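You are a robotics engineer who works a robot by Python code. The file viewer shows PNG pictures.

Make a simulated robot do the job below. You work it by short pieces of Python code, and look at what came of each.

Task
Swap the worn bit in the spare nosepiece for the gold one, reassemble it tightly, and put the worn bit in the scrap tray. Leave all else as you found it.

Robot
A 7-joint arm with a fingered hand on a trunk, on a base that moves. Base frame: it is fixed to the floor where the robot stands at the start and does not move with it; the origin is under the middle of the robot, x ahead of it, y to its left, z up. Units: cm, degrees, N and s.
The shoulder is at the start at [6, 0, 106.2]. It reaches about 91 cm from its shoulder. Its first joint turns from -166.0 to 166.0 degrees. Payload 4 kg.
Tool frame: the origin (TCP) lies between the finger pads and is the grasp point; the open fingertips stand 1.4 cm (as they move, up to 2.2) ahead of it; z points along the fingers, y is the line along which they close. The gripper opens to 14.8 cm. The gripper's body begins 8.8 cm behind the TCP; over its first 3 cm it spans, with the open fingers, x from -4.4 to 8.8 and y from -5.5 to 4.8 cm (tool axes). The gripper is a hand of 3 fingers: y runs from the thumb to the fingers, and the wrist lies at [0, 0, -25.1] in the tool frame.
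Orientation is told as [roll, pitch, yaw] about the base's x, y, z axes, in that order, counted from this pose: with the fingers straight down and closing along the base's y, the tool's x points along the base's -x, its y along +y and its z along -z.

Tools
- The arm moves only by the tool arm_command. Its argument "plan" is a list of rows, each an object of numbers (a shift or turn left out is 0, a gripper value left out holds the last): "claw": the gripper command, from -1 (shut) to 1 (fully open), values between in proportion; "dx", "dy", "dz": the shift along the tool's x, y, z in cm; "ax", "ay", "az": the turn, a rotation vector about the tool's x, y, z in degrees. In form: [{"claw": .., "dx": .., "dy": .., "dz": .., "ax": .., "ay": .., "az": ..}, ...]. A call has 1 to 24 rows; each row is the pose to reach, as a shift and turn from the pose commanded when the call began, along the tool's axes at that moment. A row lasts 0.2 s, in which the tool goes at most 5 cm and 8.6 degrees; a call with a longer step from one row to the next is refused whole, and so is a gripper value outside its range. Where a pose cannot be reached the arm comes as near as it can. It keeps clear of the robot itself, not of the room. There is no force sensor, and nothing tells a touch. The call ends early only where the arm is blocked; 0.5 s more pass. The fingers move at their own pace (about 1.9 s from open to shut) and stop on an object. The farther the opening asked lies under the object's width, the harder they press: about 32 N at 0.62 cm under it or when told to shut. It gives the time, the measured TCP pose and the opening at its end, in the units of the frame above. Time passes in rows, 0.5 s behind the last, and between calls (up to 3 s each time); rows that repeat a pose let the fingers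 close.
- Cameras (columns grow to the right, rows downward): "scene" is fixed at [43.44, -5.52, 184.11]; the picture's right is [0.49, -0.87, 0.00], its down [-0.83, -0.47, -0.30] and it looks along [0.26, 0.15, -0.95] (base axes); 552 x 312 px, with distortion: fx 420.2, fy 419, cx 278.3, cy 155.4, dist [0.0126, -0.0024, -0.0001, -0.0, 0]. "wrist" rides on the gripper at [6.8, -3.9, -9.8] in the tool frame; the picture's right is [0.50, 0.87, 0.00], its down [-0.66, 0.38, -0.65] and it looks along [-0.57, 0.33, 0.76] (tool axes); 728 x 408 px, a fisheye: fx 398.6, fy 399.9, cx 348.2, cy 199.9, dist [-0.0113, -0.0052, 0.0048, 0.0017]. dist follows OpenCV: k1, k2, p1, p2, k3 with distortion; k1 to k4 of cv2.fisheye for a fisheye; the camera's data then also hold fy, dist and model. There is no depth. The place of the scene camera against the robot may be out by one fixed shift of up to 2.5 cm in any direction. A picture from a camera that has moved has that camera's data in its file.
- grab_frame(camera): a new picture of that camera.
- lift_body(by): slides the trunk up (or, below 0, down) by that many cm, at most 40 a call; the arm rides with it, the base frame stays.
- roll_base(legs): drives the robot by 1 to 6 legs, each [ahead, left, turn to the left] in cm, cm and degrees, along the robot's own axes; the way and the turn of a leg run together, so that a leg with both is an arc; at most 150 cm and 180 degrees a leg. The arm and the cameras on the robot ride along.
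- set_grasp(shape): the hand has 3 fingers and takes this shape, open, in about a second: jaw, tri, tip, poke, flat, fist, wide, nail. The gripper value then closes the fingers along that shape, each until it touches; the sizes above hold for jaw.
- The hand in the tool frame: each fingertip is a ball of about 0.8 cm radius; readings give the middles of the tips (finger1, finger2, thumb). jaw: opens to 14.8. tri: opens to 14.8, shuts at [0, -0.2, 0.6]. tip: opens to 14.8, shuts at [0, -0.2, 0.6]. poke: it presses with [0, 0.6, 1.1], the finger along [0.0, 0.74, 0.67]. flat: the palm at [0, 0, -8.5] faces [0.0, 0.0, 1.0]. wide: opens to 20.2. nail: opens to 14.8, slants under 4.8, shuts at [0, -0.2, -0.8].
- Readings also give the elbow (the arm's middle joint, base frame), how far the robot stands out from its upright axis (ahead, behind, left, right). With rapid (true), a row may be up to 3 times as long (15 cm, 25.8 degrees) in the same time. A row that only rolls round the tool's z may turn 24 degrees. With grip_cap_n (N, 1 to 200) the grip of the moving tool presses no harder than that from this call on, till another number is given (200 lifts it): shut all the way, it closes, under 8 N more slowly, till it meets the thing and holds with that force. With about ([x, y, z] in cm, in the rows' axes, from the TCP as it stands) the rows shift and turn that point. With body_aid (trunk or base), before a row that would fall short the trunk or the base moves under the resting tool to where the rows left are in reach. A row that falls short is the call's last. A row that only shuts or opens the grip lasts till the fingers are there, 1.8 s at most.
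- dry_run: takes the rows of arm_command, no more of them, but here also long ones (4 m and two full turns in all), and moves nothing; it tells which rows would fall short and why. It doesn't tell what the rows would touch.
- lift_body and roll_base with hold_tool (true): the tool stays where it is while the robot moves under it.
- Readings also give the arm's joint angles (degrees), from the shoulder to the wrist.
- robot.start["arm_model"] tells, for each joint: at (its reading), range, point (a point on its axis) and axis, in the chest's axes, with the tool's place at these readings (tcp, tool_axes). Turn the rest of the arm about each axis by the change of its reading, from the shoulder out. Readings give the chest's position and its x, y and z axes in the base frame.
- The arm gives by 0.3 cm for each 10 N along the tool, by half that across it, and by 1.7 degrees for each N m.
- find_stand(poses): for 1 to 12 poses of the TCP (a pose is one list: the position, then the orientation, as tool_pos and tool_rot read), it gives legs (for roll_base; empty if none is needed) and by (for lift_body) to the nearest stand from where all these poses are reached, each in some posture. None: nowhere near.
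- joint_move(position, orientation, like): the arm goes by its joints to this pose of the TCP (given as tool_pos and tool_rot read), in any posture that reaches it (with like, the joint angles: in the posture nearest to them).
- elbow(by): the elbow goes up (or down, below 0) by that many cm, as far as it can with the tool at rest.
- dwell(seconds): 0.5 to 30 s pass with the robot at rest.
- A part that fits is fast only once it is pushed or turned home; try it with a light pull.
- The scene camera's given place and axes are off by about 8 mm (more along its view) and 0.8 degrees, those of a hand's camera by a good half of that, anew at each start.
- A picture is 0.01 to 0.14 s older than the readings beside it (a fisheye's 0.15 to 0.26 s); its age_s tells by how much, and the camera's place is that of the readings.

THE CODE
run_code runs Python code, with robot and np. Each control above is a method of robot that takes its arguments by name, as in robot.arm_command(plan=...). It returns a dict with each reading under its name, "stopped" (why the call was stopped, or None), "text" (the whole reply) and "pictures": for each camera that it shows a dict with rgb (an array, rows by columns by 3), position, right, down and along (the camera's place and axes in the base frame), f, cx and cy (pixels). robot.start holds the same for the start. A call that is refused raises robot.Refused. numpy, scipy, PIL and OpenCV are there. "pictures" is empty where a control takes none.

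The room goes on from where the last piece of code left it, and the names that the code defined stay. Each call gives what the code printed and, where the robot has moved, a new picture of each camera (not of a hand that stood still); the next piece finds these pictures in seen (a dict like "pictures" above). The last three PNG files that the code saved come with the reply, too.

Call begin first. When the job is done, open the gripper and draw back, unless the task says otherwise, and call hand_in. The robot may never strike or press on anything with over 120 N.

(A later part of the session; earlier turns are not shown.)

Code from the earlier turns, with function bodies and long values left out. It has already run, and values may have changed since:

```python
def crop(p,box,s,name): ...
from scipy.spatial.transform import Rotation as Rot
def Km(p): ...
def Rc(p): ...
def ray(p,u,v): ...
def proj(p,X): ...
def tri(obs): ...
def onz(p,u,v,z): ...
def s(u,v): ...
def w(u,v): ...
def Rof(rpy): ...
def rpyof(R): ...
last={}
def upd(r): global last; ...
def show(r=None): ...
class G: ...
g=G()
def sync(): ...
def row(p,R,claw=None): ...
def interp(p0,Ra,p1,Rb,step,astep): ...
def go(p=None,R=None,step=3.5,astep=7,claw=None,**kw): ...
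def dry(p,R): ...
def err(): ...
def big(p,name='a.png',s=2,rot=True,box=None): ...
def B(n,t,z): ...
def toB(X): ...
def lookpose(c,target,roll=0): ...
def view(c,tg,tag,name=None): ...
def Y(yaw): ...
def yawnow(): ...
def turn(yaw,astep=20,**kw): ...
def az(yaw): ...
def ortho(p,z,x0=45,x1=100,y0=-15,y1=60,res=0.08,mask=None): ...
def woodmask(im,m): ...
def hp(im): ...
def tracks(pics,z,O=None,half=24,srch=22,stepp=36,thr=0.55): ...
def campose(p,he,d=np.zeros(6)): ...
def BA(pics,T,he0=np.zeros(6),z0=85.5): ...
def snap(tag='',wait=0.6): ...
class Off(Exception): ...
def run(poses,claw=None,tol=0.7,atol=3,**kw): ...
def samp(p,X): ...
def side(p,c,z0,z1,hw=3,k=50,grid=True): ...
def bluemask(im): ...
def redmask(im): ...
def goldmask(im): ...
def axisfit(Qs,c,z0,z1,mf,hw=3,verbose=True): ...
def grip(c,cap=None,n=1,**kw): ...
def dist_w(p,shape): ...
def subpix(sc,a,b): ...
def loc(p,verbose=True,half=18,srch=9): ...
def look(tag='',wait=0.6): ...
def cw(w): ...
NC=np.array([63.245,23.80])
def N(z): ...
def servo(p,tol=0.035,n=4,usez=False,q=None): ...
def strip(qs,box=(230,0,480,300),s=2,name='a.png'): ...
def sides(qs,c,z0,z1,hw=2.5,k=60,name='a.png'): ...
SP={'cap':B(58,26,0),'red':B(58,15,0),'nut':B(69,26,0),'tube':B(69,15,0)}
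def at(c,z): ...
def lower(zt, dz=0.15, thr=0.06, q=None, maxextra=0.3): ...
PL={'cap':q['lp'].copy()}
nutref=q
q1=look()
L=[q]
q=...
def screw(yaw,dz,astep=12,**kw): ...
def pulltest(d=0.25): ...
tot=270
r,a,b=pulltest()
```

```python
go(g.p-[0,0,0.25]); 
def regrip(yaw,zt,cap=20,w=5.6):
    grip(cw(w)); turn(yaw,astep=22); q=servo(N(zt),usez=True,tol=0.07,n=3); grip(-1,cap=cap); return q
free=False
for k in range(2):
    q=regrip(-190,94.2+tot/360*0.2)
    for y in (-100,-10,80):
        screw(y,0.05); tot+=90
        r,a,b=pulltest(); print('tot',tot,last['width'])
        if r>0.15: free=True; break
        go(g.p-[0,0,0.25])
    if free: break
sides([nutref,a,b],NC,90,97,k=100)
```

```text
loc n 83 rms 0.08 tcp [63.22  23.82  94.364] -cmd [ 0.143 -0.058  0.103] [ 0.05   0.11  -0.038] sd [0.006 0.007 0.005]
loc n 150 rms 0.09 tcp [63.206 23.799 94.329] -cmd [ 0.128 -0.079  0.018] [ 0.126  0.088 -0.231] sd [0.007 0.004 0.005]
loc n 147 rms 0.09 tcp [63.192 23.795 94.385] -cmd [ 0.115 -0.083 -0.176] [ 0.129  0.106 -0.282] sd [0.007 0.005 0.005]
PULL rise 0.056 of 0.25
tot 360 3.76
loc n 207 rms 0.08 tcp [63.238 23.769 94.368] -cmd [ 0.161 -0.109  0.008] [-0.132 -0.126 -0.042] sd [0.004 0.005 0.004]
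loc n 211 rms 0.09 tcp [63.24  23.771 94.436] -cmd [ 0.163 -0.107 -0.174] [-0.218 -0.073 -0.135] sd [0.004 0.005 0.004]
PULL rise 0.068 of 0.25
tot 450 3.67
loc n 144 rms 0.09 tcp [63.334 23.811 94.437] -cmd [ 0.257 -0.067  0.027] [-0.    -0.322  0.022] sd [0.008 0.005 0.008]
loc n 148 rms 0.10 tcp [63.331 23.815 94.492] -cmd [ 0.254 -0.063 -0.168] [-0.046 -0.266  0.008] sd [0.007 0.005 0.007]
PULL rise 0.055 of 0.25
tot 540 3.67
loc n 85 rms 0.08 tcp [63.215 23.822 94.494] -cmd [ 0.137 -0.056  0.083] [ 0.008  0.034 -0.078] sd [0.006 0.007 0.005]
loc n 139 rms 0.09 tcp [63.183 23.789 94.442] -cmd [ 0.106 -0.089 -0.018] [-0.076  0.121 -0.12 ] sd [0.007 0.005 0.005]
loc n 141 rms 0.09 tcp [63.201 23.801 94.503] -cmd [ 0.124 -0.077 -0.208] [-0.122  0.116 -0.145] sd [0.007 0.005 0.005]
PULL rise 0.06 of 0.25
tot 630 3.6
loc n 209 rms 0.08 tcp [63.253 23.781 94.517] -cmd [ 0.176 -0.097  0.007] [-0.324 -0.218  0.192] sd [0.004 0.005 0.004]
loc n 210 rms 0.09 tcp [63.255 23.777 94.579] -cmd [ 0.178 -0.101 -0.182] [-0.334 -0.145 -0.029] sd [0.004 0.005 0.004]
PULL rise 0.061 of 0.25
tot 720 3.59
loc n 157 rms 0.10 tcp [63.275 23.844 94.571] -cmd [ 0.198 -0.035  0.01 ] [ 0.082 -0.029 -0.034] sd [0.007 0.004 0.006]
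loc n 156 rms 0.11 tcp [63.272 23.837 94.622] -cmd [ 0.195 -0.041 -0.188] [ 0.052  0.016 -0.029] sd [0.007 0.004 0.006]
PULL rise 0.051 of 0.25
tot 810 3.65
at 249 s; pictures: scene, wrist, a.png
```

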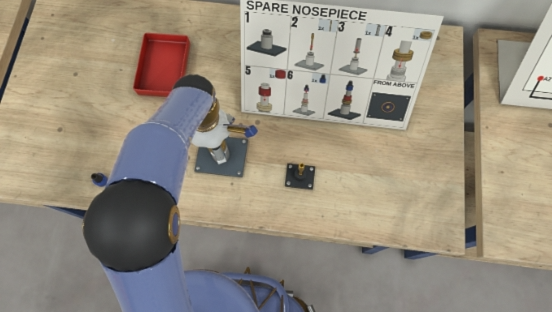

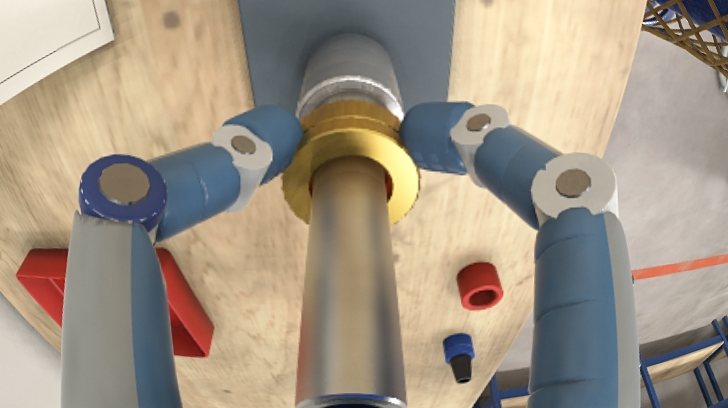

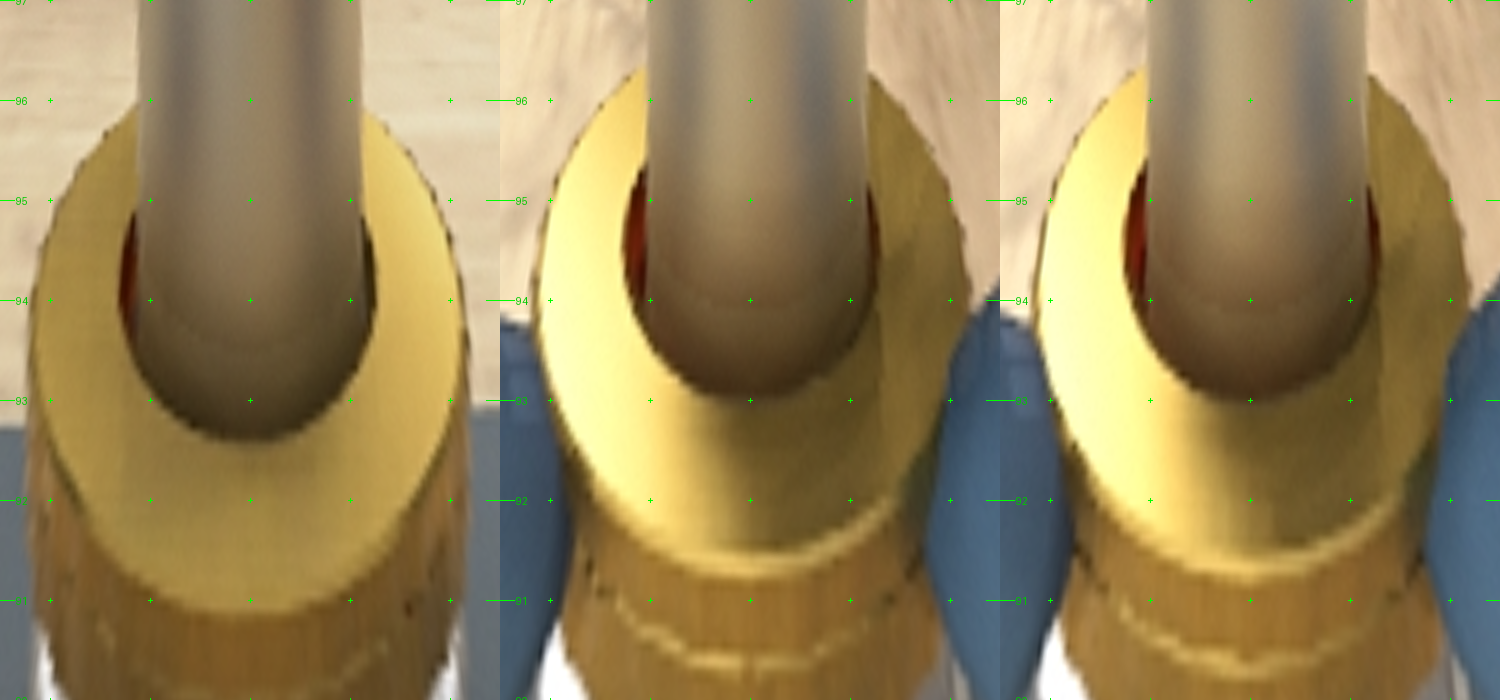

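```python
go(g.p-[0,0,0.25])
for k in range(2):
    q=regrip(-190,94.2+tot/360*0.18)
    for y in (-100,-10,80):
        screw(y,0.045); tot+=90
        r,a,b=pulltest(); print('tot',tot,last['width'])
        if r>0.14: free=True; break
        go(g.p-[0,0,0.25])
    if free: break
sides([nutref,a,b],NC,90,97,k=100)
```

```text
loc n 82 rms 0.07 tcp [63.182 23.789 94.372] -cmd [ 0.105 -0.089  0.062] [-0.069  0.092 -0.047] sd [0.006 0.007 0.005]
loc n 82 rms 0.08 tcp [63.19  23.8   94.588] -cmd [ 0.05  -0.088  0.044] [-0.067  0.087  0.031] sd [0.006 0.007 0.005]
loc n 144 rms 0.08 tcp [63.225 23.738 94.547] -cmd [ 0.085 -0.151 -0.041] [-0.124  0.133 -0.347] sd [0.007 0.005 0.005]
loc n 141 rms 0.09 tcp [63.254 23.74  94.604] -cmd [ 0.114 -0.149 -0.235] [-0.116  0.136 -0.328] sd [0.007 0.005 0.006]
PULL rise 0.056 of 0.25
tot 900 3.61
loc n 206 rms 0.08 tcp [63.341 23.813 94.602] -cmd [ 0.201 -0.076 -0.032] [-0.398 -0.071 -0.015] sd [0.004 0.005 0.004]
loc n 206 rms 0.09 tcp [63.347 23.762 94.674] -cmd [ 0.207 -0.127 -0.21 ] [-0.343 -0.028 -0.09 ] sd [0.004 0.005 0.004]
PULL rise 0.072 of 0.25
tot 990 3.56
loc n 158 rms 0.10 tcp [63.294 23.87  94.696] -cmd [ 0.154 -0.018  0.017] [-0.362 -0.14  -0.116] sd [0.007 0.004 0.006]
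loc n 155 rms 0.10 tcp [63.292 23.867 94.76 ] -cmd [ 0.152 -0.022 -0.168] [-0.327 -0.128 -0.162] sd [0.007 0.004 0.006]
PULL rise 0.064 of 0.25
tot 1080 3.55
loc n 83 rms 0.08 tcp [63.269 23.804 94.757] -cmd [ 0.129 -0.085  0.078] [ 0.137 -0.079 -0.075] sd [0.007 0.007 0.005]
loc n 141 rms 0.08 tcp [63.228 23.818 94.721] -cmd [ 0.088 -0.071 -0.002] [-0.158 -0.064 -0.097] sd [0.007 0.005 0.005]
loc n 144 rms 0.08 tcp [63.244 23.805 94.761] -cmd [ 0.104 -0.083 -0.212] [-0.159 -0.056 -0.084] sd [0.007 0.005 0.005]
PULL rise 0.04 of 0.25
tot 1170 3.7
loc n 204 rms 0.07 tcp [63.27  23.812 94.786] -cmd [ 0.129 -0.077  0.017] [-0.028 -0.072 -0.213] sd [0.004 0.005 0.004]
loc n 211 rms 0.08 tcp [63.274 23.812 94.839] -cmd [ 0.133 -0.076 -0.18 ] [-0.048 -0.058 -0.197] sd [0.004 0.005 0.004]
PULL rise 0.053 of 0.25
tot 1260 3.72
loc n 152 rms 0.11 tcp [63.297 23.853 94.832] -cmd [ 0.157 -0.036  0.018] [-0.175  0.066  0.008] sd [0.007 0.004 0.006]
loc n 153 rms 0.11 tcp [63.306 23.854 94.883] -cmd [ 0.166 -0.035 -0.181] [-0.193  0.097 -0.005] sd [0.007 0.004 0.006]
PULL rise 0.051 of 0.25
tot 1350 3.71
at 296 s; pictures: scene, wrist, a.png
```

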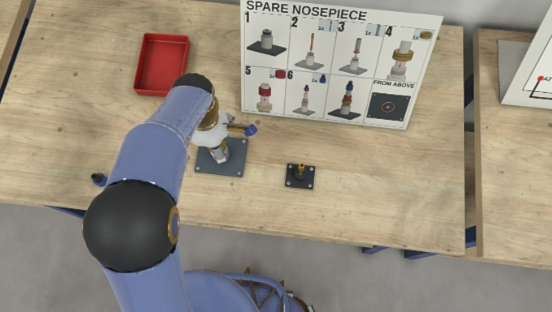

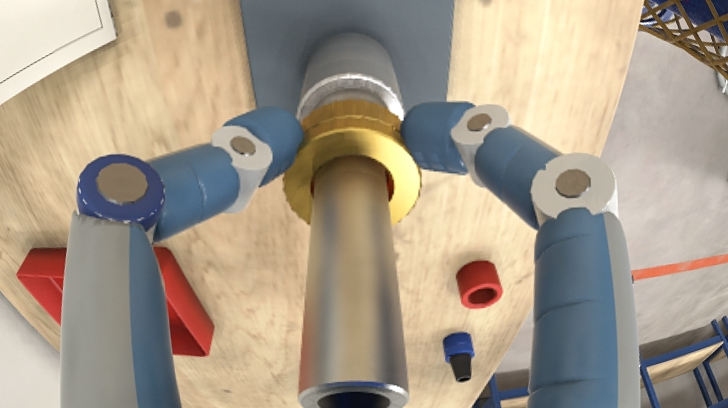

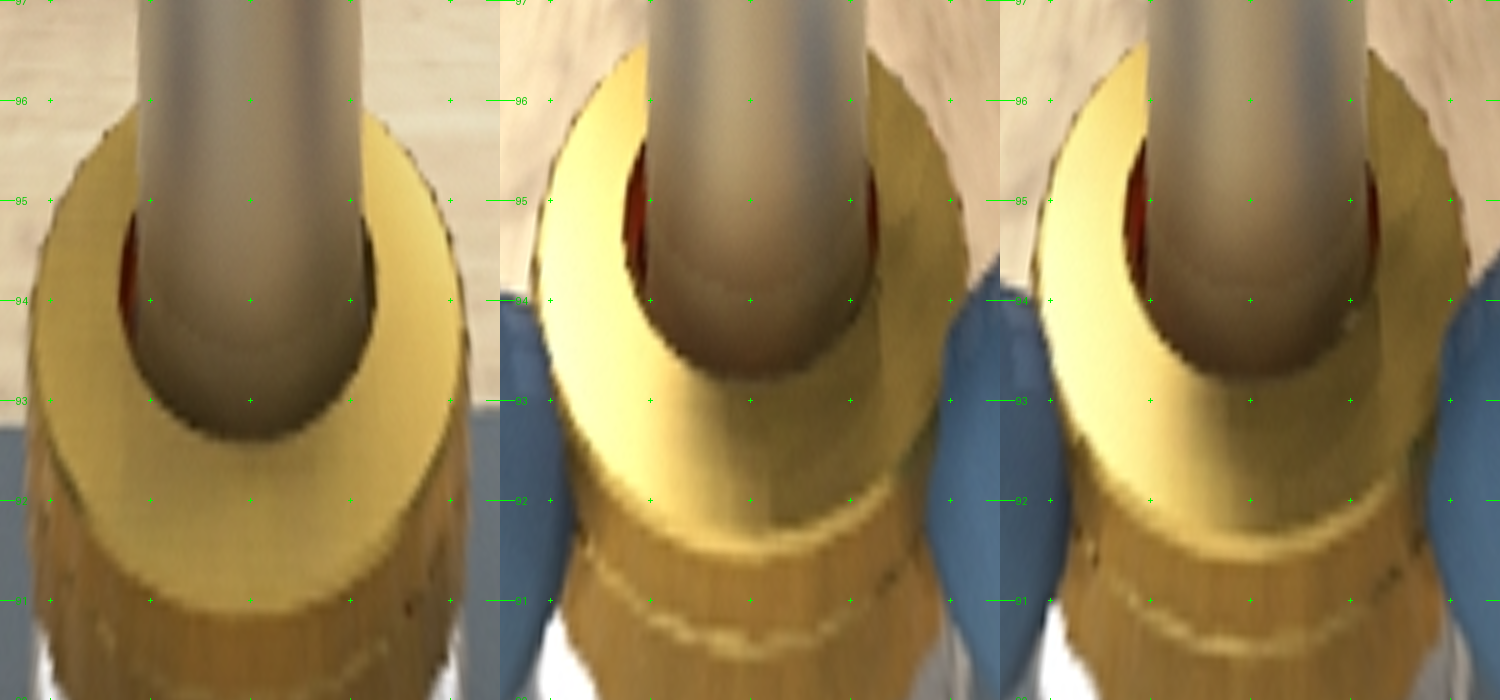

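```python
go(g.p-[0,0,0.25])
for k in range(2):
    q=regrip(-190,94.24+tot/360*0.15)
    for y in (-100,-10,80):
        screw(y,0.04); tot+=90
        r,a,b=pulltest(); print('tot',tot,last['width'])
        if r>0.14: free=True; break
        go(g.p-[0,0,0.25])
    if free: break
sides([nutref,a,b],NC,90,97,k=100)
```

```text
loc n 86 rms 0.08 tcp [63.238 23.833 94.666] -cmd [ 0.098 -0.056  0.103] [ 0.106 -0.057 -0.024] sd [0.006 0.007 0.005]
loc n 60 rms 0.08 tcp [63.236 23.857 94.845] -cmd [0.089 0.001 0.146] [ 0.098 -0.072  0.046] sd [0.008 0.009 0.005]
loc n 85 rms 0.08 tcp [63.291 23.778 94.714] -cmd [ 0.135 -0.02   0.057] [ 0.1   -0.059  0.042] sd [0.007 0.007 0.005]
loc n 143 rms 0.08 tcp [63.279 23.775 94.863] -cmd [ 0.123 -0.024  0.166] [ 0.095 -0.197 -0.126] sd [0.007 0.005 0.005]
loc n 145 rms 0.08 tcp [63.3   23.79  95.018] -cmd [ 0.144 -0.009  0.072] [ 0.05  -0.195 -0.195] sd [0.007 0.005 0.005]
PULL rise 0.156 of 0.25
tot 1440 3.79
at 310 s; pictures: scene, wrist, a.png
```

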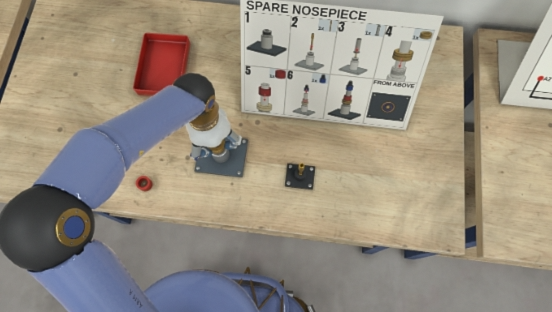

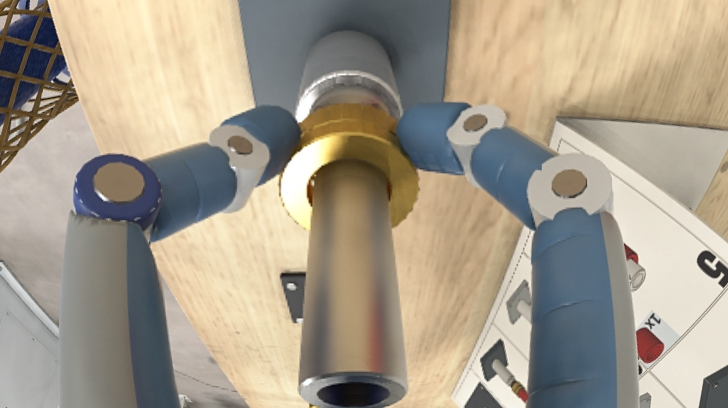

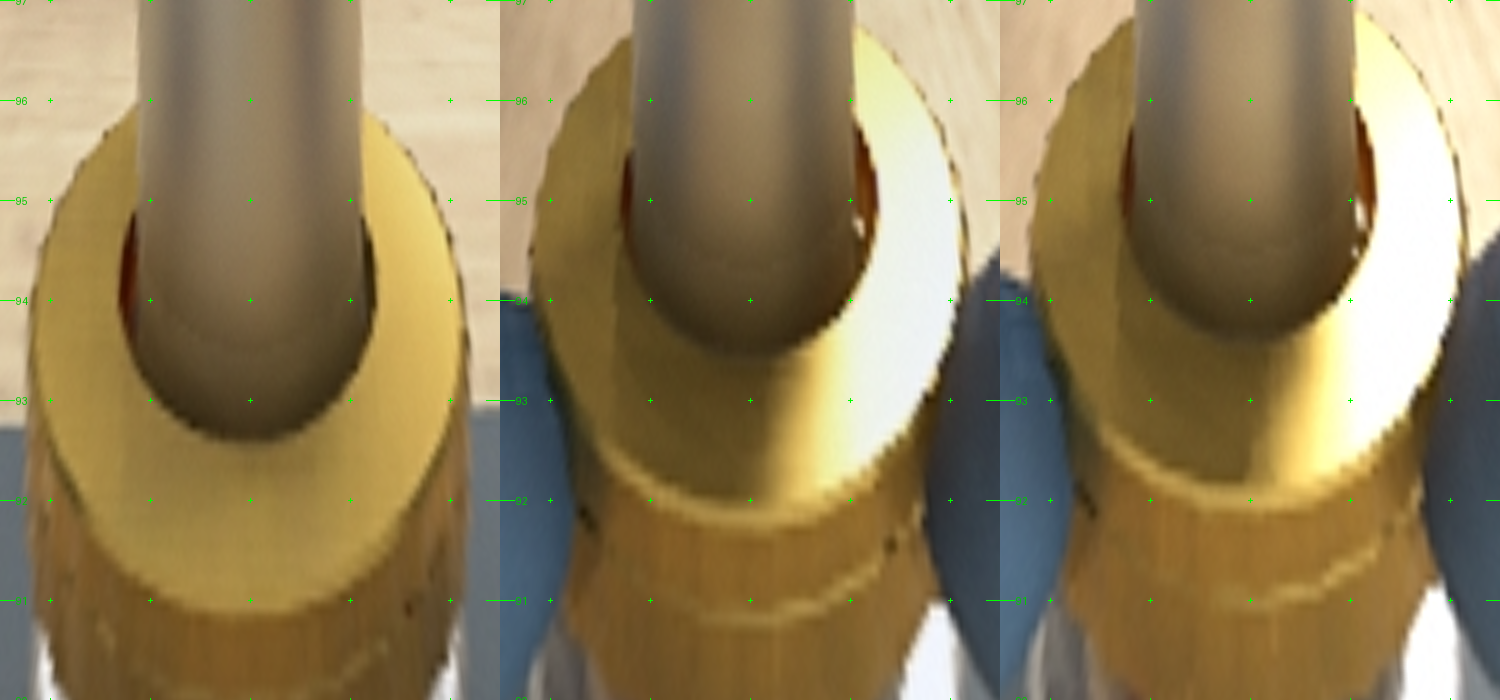

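```python
go(g.p+[-0.04,0,0.6],step=0.2); qa=look()
e=qa['lp'][2]-g.p[2]; print(e)
if e>-0.1:
    go(g.p+[0,0,1.5],step=0.3); qb=look()
    sides([b,qa,qb],NC,89,103,k=70)
```

```text
loc n 153 rms 0.07 tcp [63.242 23.774 95.666] -cmd [ 0.126 -0.024  0.119] [ 0.053 -0.185 -0.206] sd [0.007 0.005 0.005]
0.1189678923150268
loc n 169 rms 0.08 tcp [63.226 23.742 97.123] -cmd [ 0.11  -0.056  0.076] [ 0.05  -0.208 -0.201] sd [0.008 0.005 0.006]
at 313 s; pictures: scene, wrist, a.png
```

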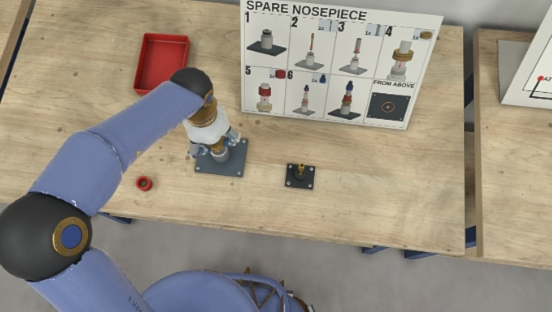

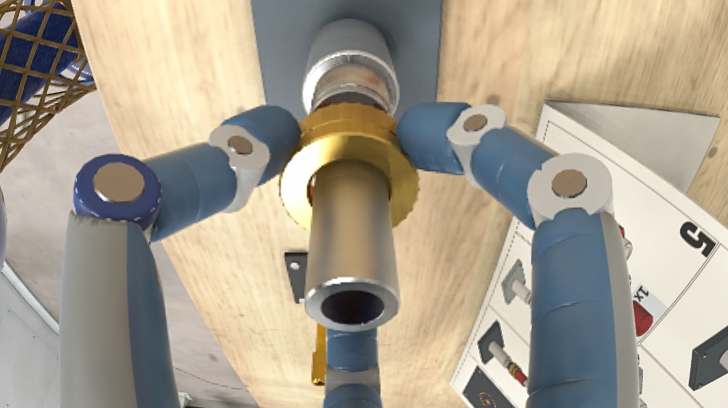

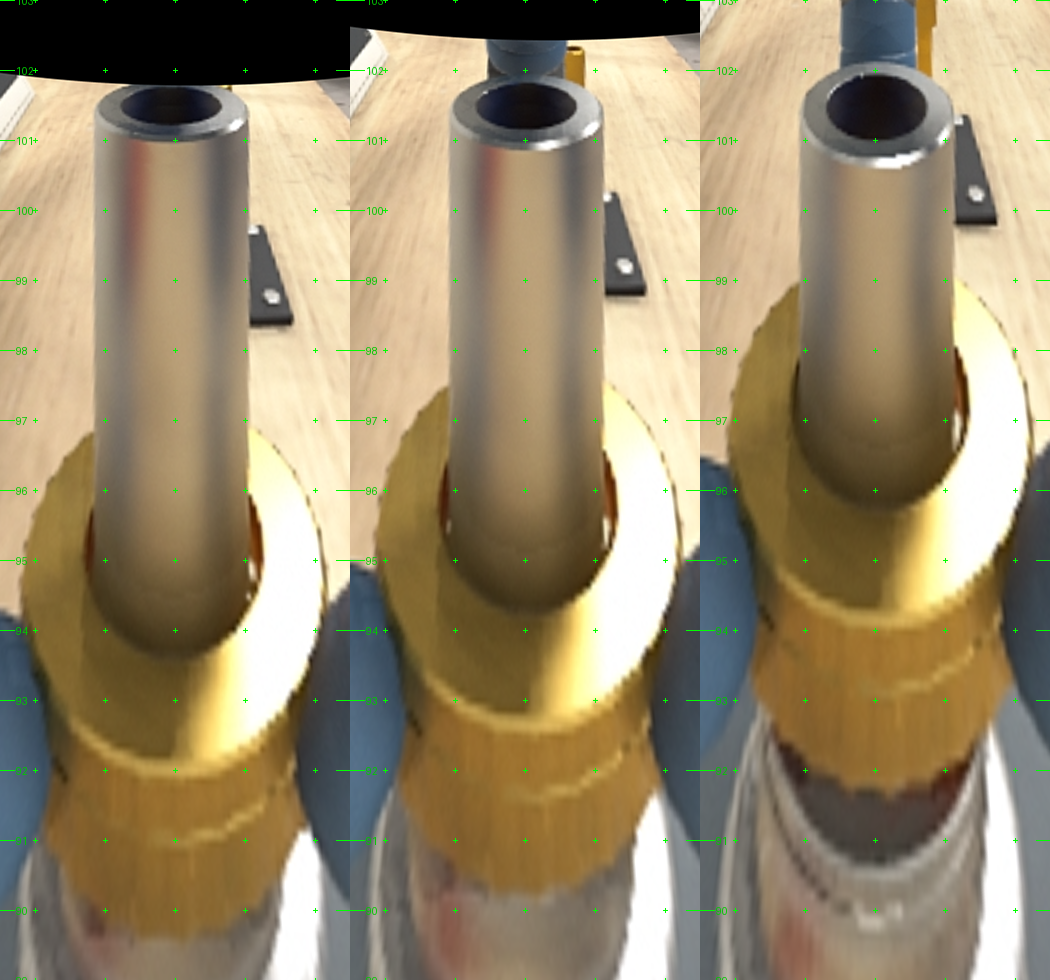

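```python
go(g.p+[0,0.02,3.5],step=0.5); qa=look(); go(g.p+[0,0,6.5],step=0.6); qb=look()
go(at(SP['nut'],107)); turn(-40); go(at(SP['nut'],88.6)); q=look()
go(g.p+[0,0,86.95-q['lp'][2]],step=0.6); q=lower(86.55,dz=0.12); strip([qa,qb,q])
```

```text
loc n 164 rms 0.07 tcp [ 63.341  23.686 100.604] -cmd [ 0.225 -0.133  0.058] [ 0.054 -0.201 -0.218] sd [0.009 0.006 0.007]
loc n 120 rms 0.07 tcp [ 63.263  23.775 107.217] -cmd [ 0.147 -0.044  0.17 ] [ 0.056 -0.217 -0.214] sd [0.016 0.01  0.012]
loc n 80 rms 0.08 tcp [53.668 50.791 88.737] -cmd [0.134 0.084 0.137] [-0.133  0.028 -0.214] sd [0.004 0.006 0.005]
loc n 69 rms 0.11 tcp [53.666 50.74  86.868] -cmd [0.133 0.033 0.056] [-0.149  0.026 -0.233] sd [0.004 0.005 0.005]
loc n 71 rms 0.14 tcp [53.695 50.73  86.778] -cmd [0.162 0.023 0.085] [-0.141  0.021 -0.236] sd [0.004 0.005 0.004]
loc n 65 rms 0.11 tcp [53.699 50.754 86.615] -cmd [0.166 0.047 0.042] [-0.144  0.028 -0.228] sd [0.004 0.005 0.005]
loc n 63 rms 0.12 tcp [53.702 50.777 86.55 ] -cmd [0.169 0.07  0.097] [-0.153  0.031 -0.232] sd [0.004 0.005 0.005]
loc n 65 rms 0.12 tcp [53.744 50.715 86.476] -cmd [0.211 0.008 0.143] [-0.142  0.044 -0.192] sd [0.004 0.005 0.005]
touch at 86.47590118518363 0.0875641482878109
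at 331 s; pictures: scene, wrist, a.png
```

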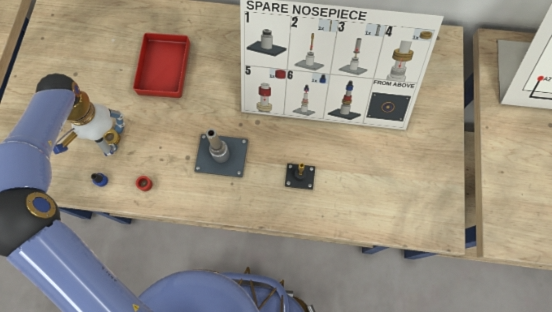

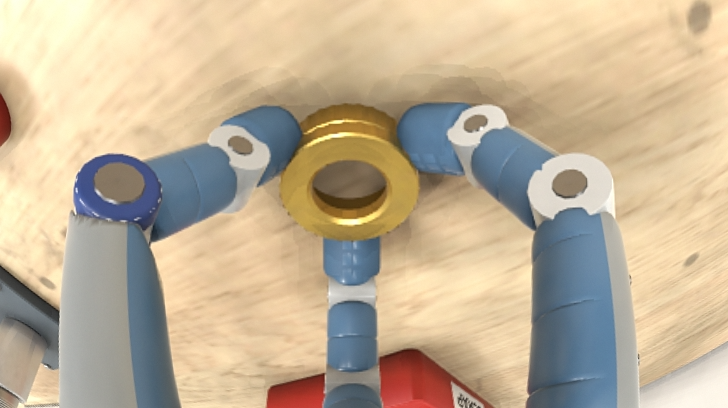

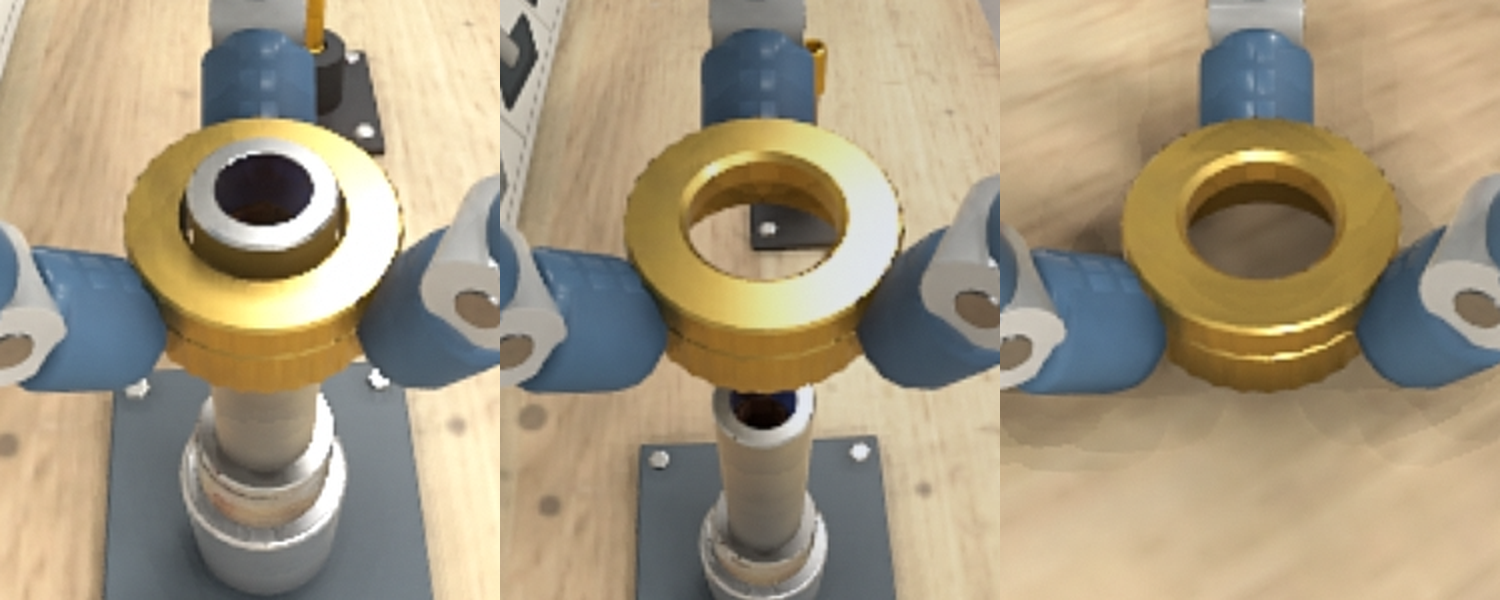

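```python
PL['nut']=q['lp'].copy()
go(g.p+[0,0,0.1]); grip(cw(6.0)); go(g.p+[0,0,6],step=1.5); qn=look()
go(at(g.p,108)); grip(cw(7)); 
go(N(108)-az(-40)*11); go(N(96)-az(-40)*11,step=2); qa=look()
go(at(g.p,108)); go(N(108)-az(-130)*9.5); turn(-130); go(at(g.p,98),step=2); qb=look()
tuberef=[qa,qb]
sides([qa,qb],NC,89,103,k=90,hw=3)
```

```text
loc n 161 rms 0.07 tcp [53.759 50.732 92.569] -cmd [0.226 0.025 0.136] [-0.13   0.014 -0.238] sd [0.004 0.005 0.006]
loc n 248 rms 0.07 tcp [52.495 25.75  96.005] -cmd [0.083 0.039 0.005] [-0.144  0.005 -0.249] sd [0.004 0.005 0.006]
loc n 173 rms 0.07 tcp [64.98  33.05  98.101] -cmd [ 0.086 -0.105  0.101] [ 0.081  0.214 -0.097] sd [0.008 0.005 0.007]
at 347 s; pictures: scene, wrist, a.png
```

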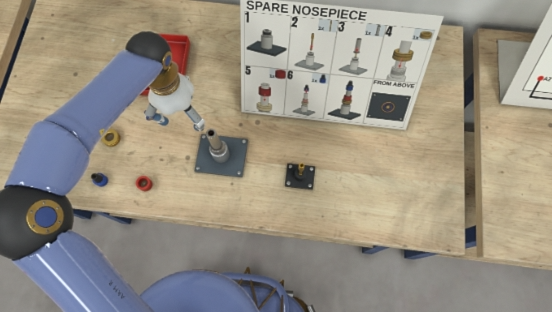

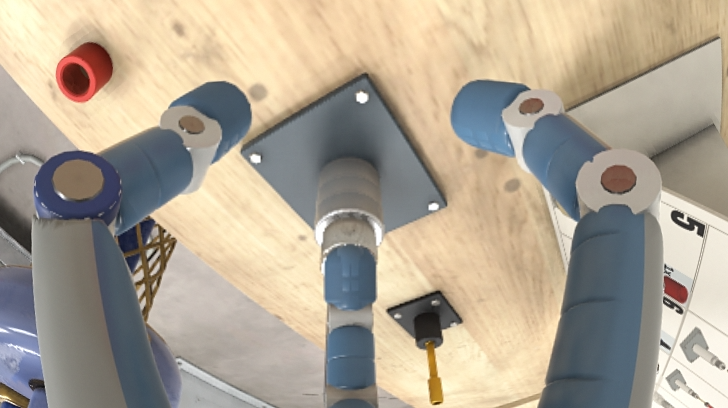

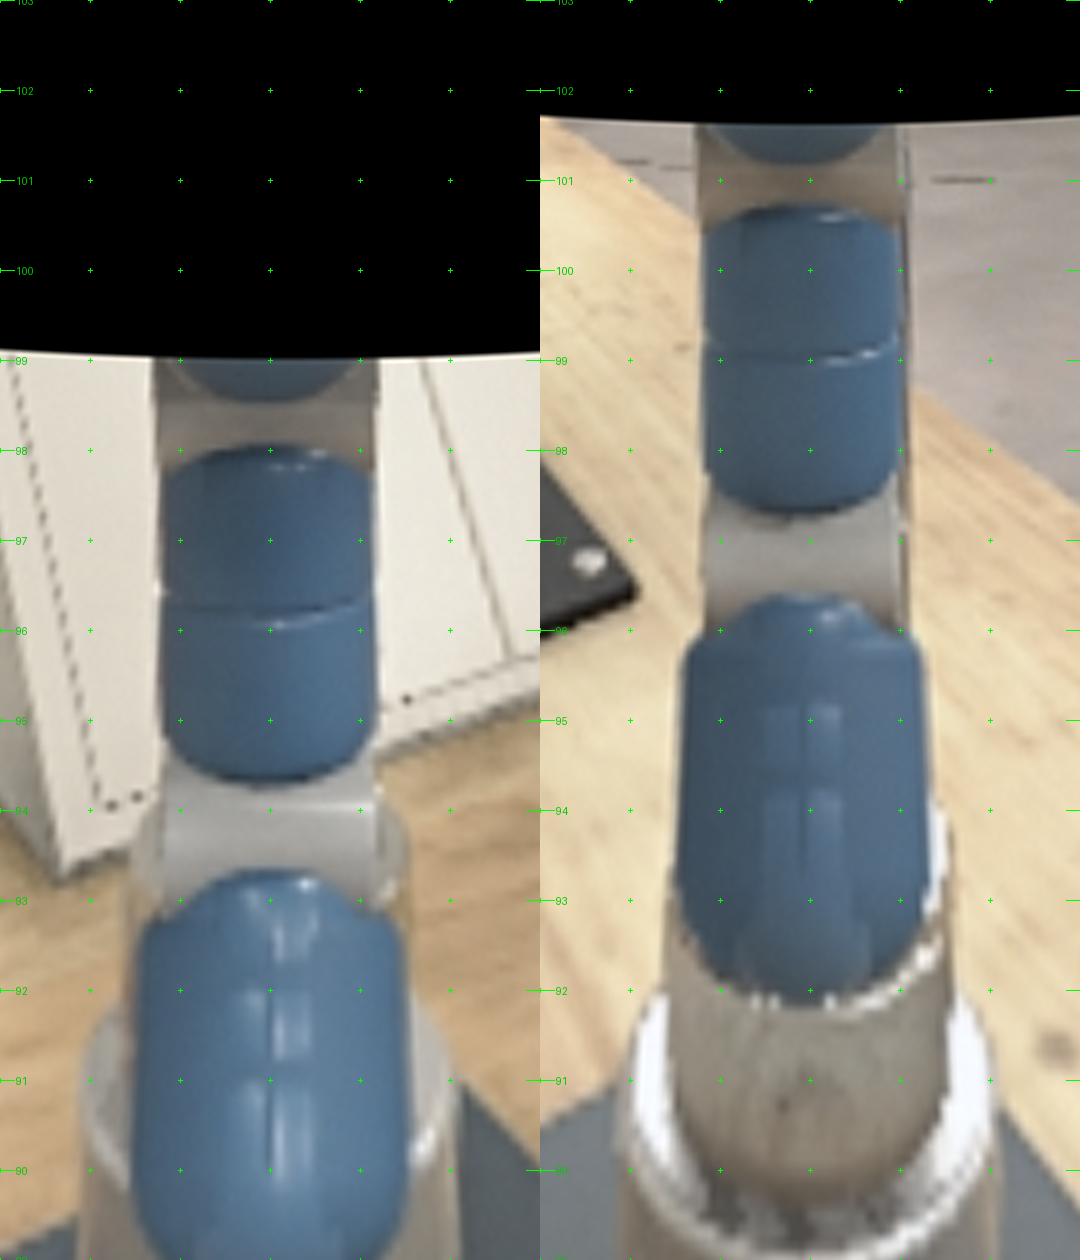

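```python
def lat(yaw): a=az(yaw); return np.array([-a[1],a[0],0])
go(g.p-az(-130)*1.5,step=1); go(g.p+lat(-130)*(-5)+[0,0,2],step=1.5); qb=look()
go(at(g.p,108)); go(N(108)-az(-40)*9+lat(-40)*5); turn(-40); go(at(g.p,100),step=2); qa=look()
tuberef=[qa,qb]
sides([qa,qb],NC,89,103,k=90,hw=3)
```

```text
loc n 151 rms 0.08 tcp [ 60.348  35.428 100.094] -cmd [ 0.117 -0.073  0.094] [ 0.064  0.214 -0.117] sd [0.009 0.005 0.008]
loc n 323 rms 0.08 tcp [ 55.476  30.277 100.03 ] -cmd [ 0.226 -0.01   0.03 ] [-0.117 -0.05  -0.182] sd [0.004 0.005 0.005]
at 356 s; pictures: scene, wrist, a.png
```

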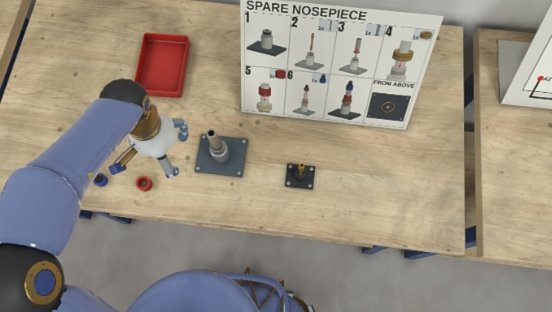

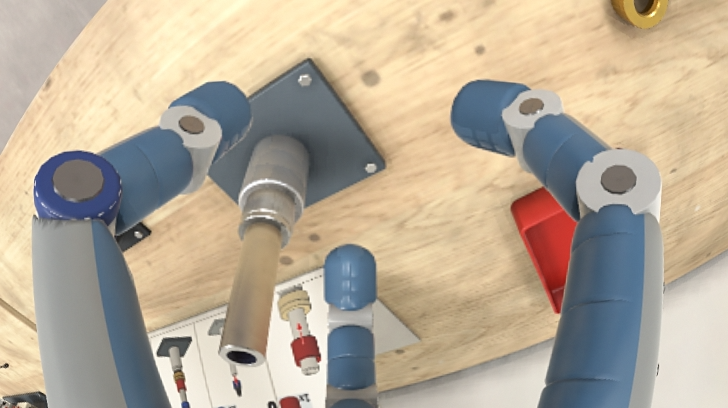

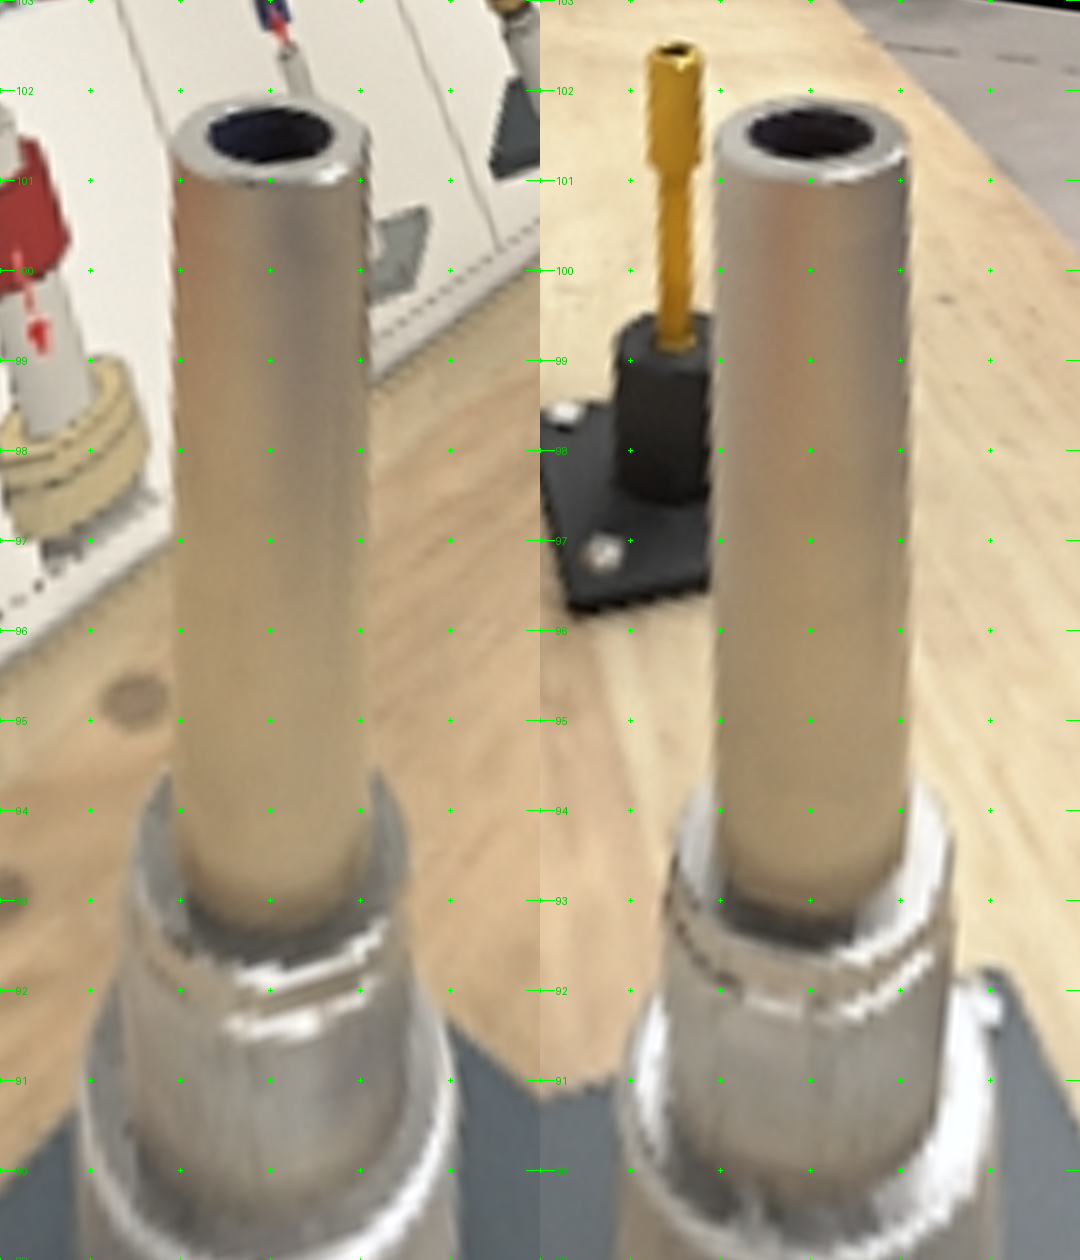

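```python
go(at(g.p,108)); grip(cw(4.6)); go(N(108)+[-0.14,0.03,0]); go(at(g.p,97.4),step=2); q=servo(N(97.5),tol=0.04); tubeq0=q
grip(-1,cap=15); tubeq1=look(); print(last['width'],last['fingertips'])
go(g.p+[0,0,0.4],step=0.15); q2=look()
sides([tubeq0,tubeq1,q2],NC,90,103,k=80,hw=2.5)
```

```text
loc n 166 rms 0.07 tcp [63.188 23.806 97.47 ] -cmd [ 0.083 -0.024  0.07 ] [-0.131 -0.057 -0.178] sd [0.004 0.006 0.004]
loc n 165 rms 0.06 tcp [63.193 23.806 97.48 ] -cmd [ 0.031 -0.019  0.08 ] [-0.12  -0.057 -0.177] sd [0.004 0.006 0.004]
loc n 163 rms 0.07 tcp [63.332 23.778 97.553] -cmd [ 0.118 -0.041  0.153] [-0.123 -0.057 -0.187] sd [0.004 0.007 0.004]
loc n 162 rms 0.07 tcp [63.332 23.78  97.555] -cmd [ 0.205 -0.061  0.155] [-0.122 -0.056 -0.183] sd [0.004 0.007 0.004]
loc n 139 rms 0.07 tcp [63.272 23.751 97.523] -cmd [ 0.145 -0.09   0.123] [-0.118 -0.068 -0.185] sd [0.005 0.006 0.004]
1.64 [[1.24, 0.84, 0.62], [-1.17, 0.84, 0.58], [0.0, -1.66, 0.53]]
loc n 139 rms 0.07 tcp [63.261 23.773 97.838] -cmd [ 0.134 -0.068  0.038] [-0.113 -0.057 -0.175] sd [0.005 0.006 0.004]
at 368 s; pictures: scene, wrist, a.png
```

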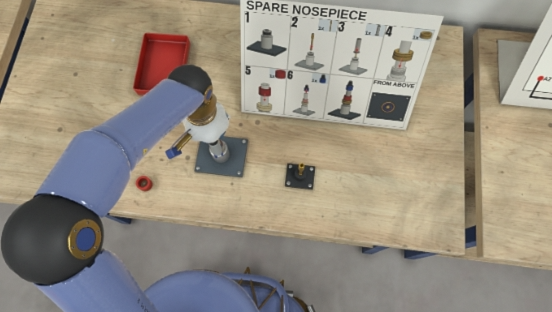

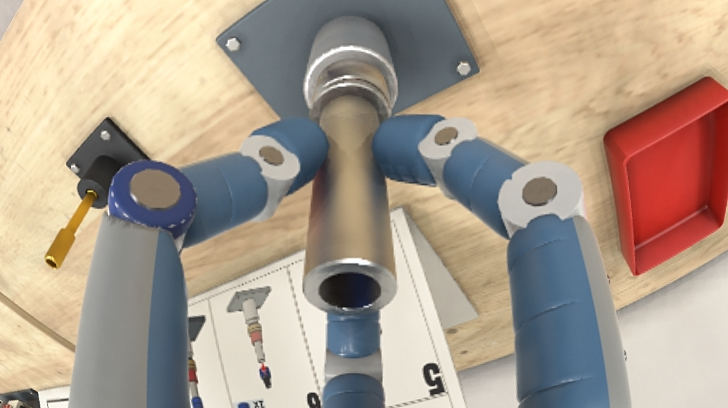

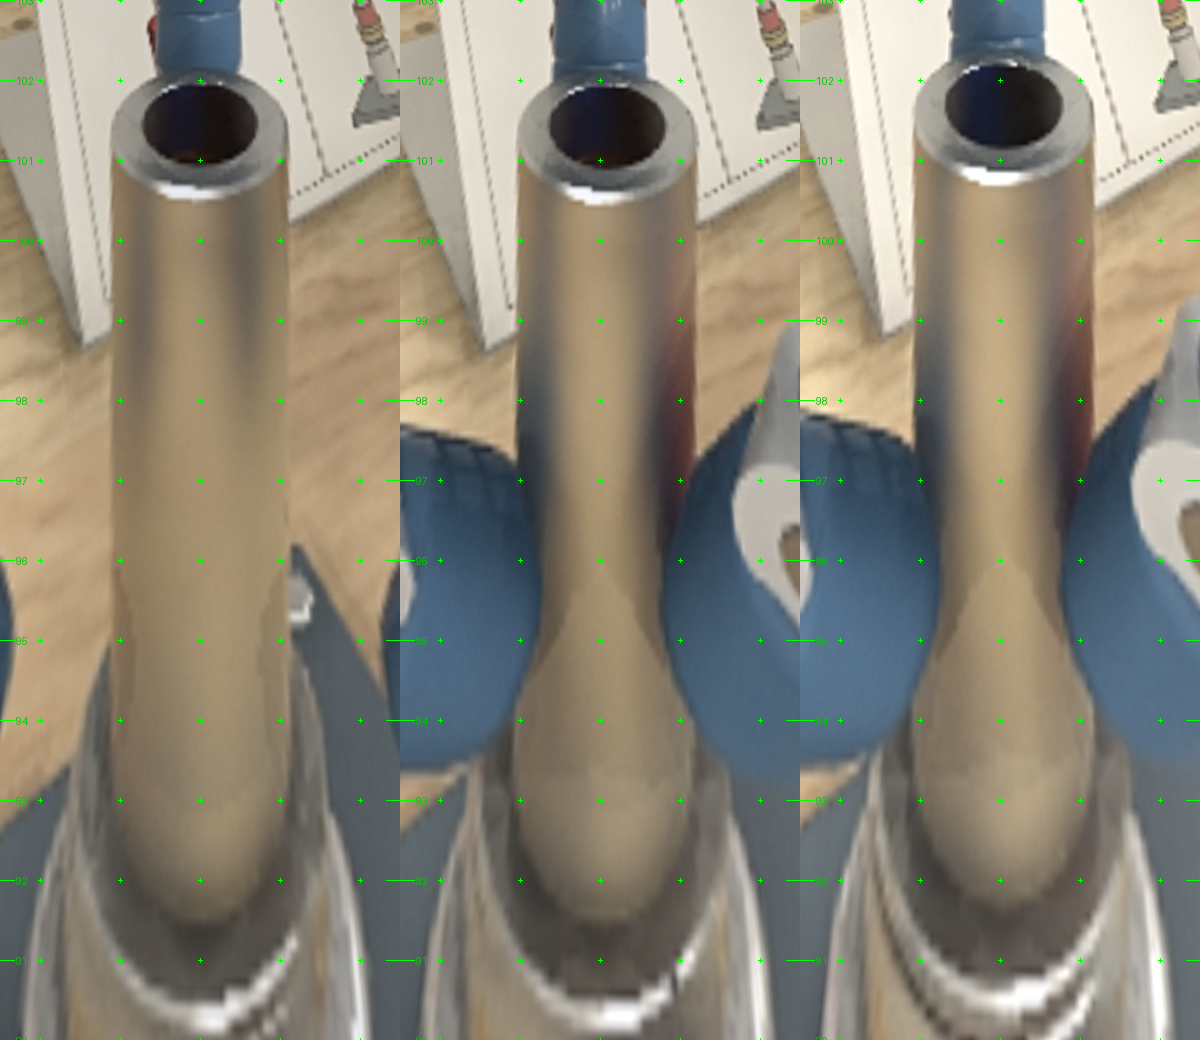

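```python
go(g.p+[0,0,3.5],step=0.4); qa=look()
go(g.p+[0,0,3],step=0.4); qb=look()
sides([qa,qb],NC,89,103,k=80,hw=2.5)
```

```text
loc n 166 rms 0.06 tcp [ 63.227  23.839 101.382] -cmd [ 0.1   -0.002  0.082] [-0.105 -0.051 -0.187] sd [0.007 0.007 0.005]
loc n 185 rms 0.06 tcp [ 63.27   23.767 104.409] -cmd [ 0.143 -0.074  0.109] [-0.11  -0.055 -0.192] sd [0.009 0.008 0.005]
at 373 s; pictures: scene, wrist, a.png
```

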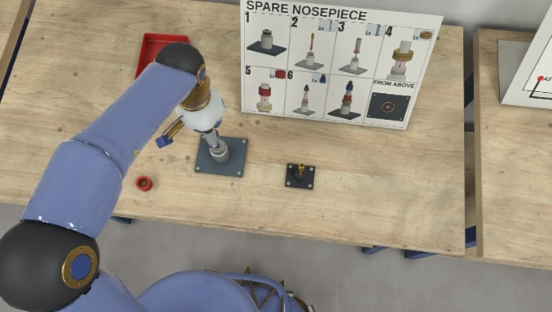

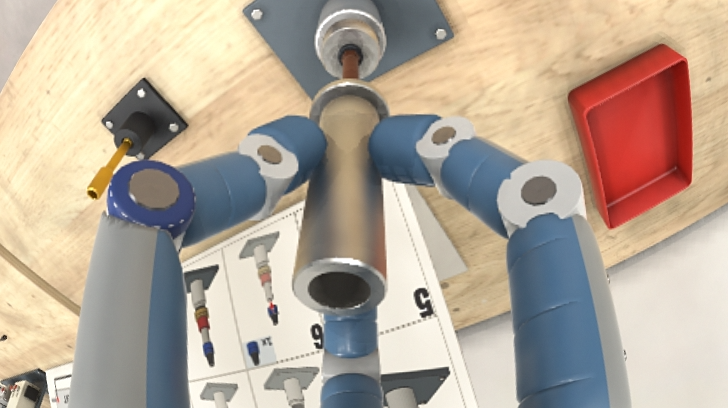

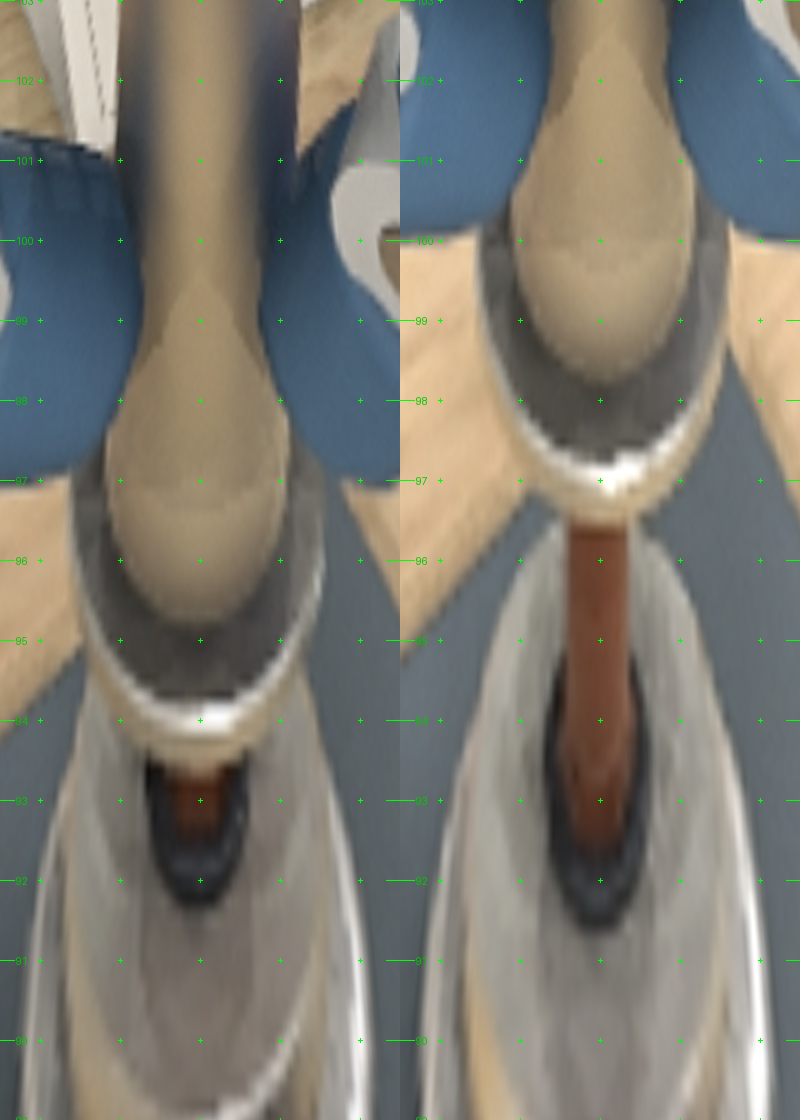

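```python
go(g.p+[0,0,4],step=0.5); qa=look()
go(at(SP['tube'],108.5),step=2); go(at(SP['tube'],91),step=2); q=look()
go(g.p+[0,0,89.7-q['lp'][2]],step=0.5); q=lower(89.2,dz=0.12,thr=0.09); strip([qa,q],box=(200,0,500,380))
```

```text
loc n 190 rms 0.06 tcp [ 63.208  23.796 108.458] -cmd [ 0.08  -0.045  0.158] [-0.108 -0.064 -0.198] sd [0.013 0.009 0.006]
loc n 152 rms 0.14 tcp [58.026 40.404 91.145] -cmd [ 0.231 -0.162  0.145] [-0.144 -0.022 -0.175] sd [0.003 0.005 0.004]
loc n 124 rms 0.14 tcp [57.92  40.448 89.572] -cmd [ 0.125 -0.118  0.017] [-0.137 -0.017 -0.184] sd [0.003 0.004 0.004]
loc n 123 rms 0.13 tcp [57.927 40.484 89.459] -cmd [ 0.132 -0.083  0.024] [-0.135 -0.028 -0.182] sd [0.003 0.004 0.004]
loc n 119 rms 0.13 tcp [58.023 40.563 89.342] -cmd [ 0.227 -0.003  0.027] [-0.143 -0.026 -0.189] sd [0.003 0.004 0.004]
loc n 120 rms 0.13 tcp [57.991 40.449 89.28 ] -cmd [ 0.196 -0.117  0.085] [-0.131 -0.018 -0.186] sd [0.003 0.004 0.004]
loc n 118 rms 0.13 tcp [58.006 40.462 89.233] -cmd [ 0.211 -0.105  0.158] [-0.136 -0.023 -0.183] sd [0.003 0.004 0.004]
touch at 89.23295241681068 0.14095731973199577
at 386 s; pictures: scene, wrist, a.png
```

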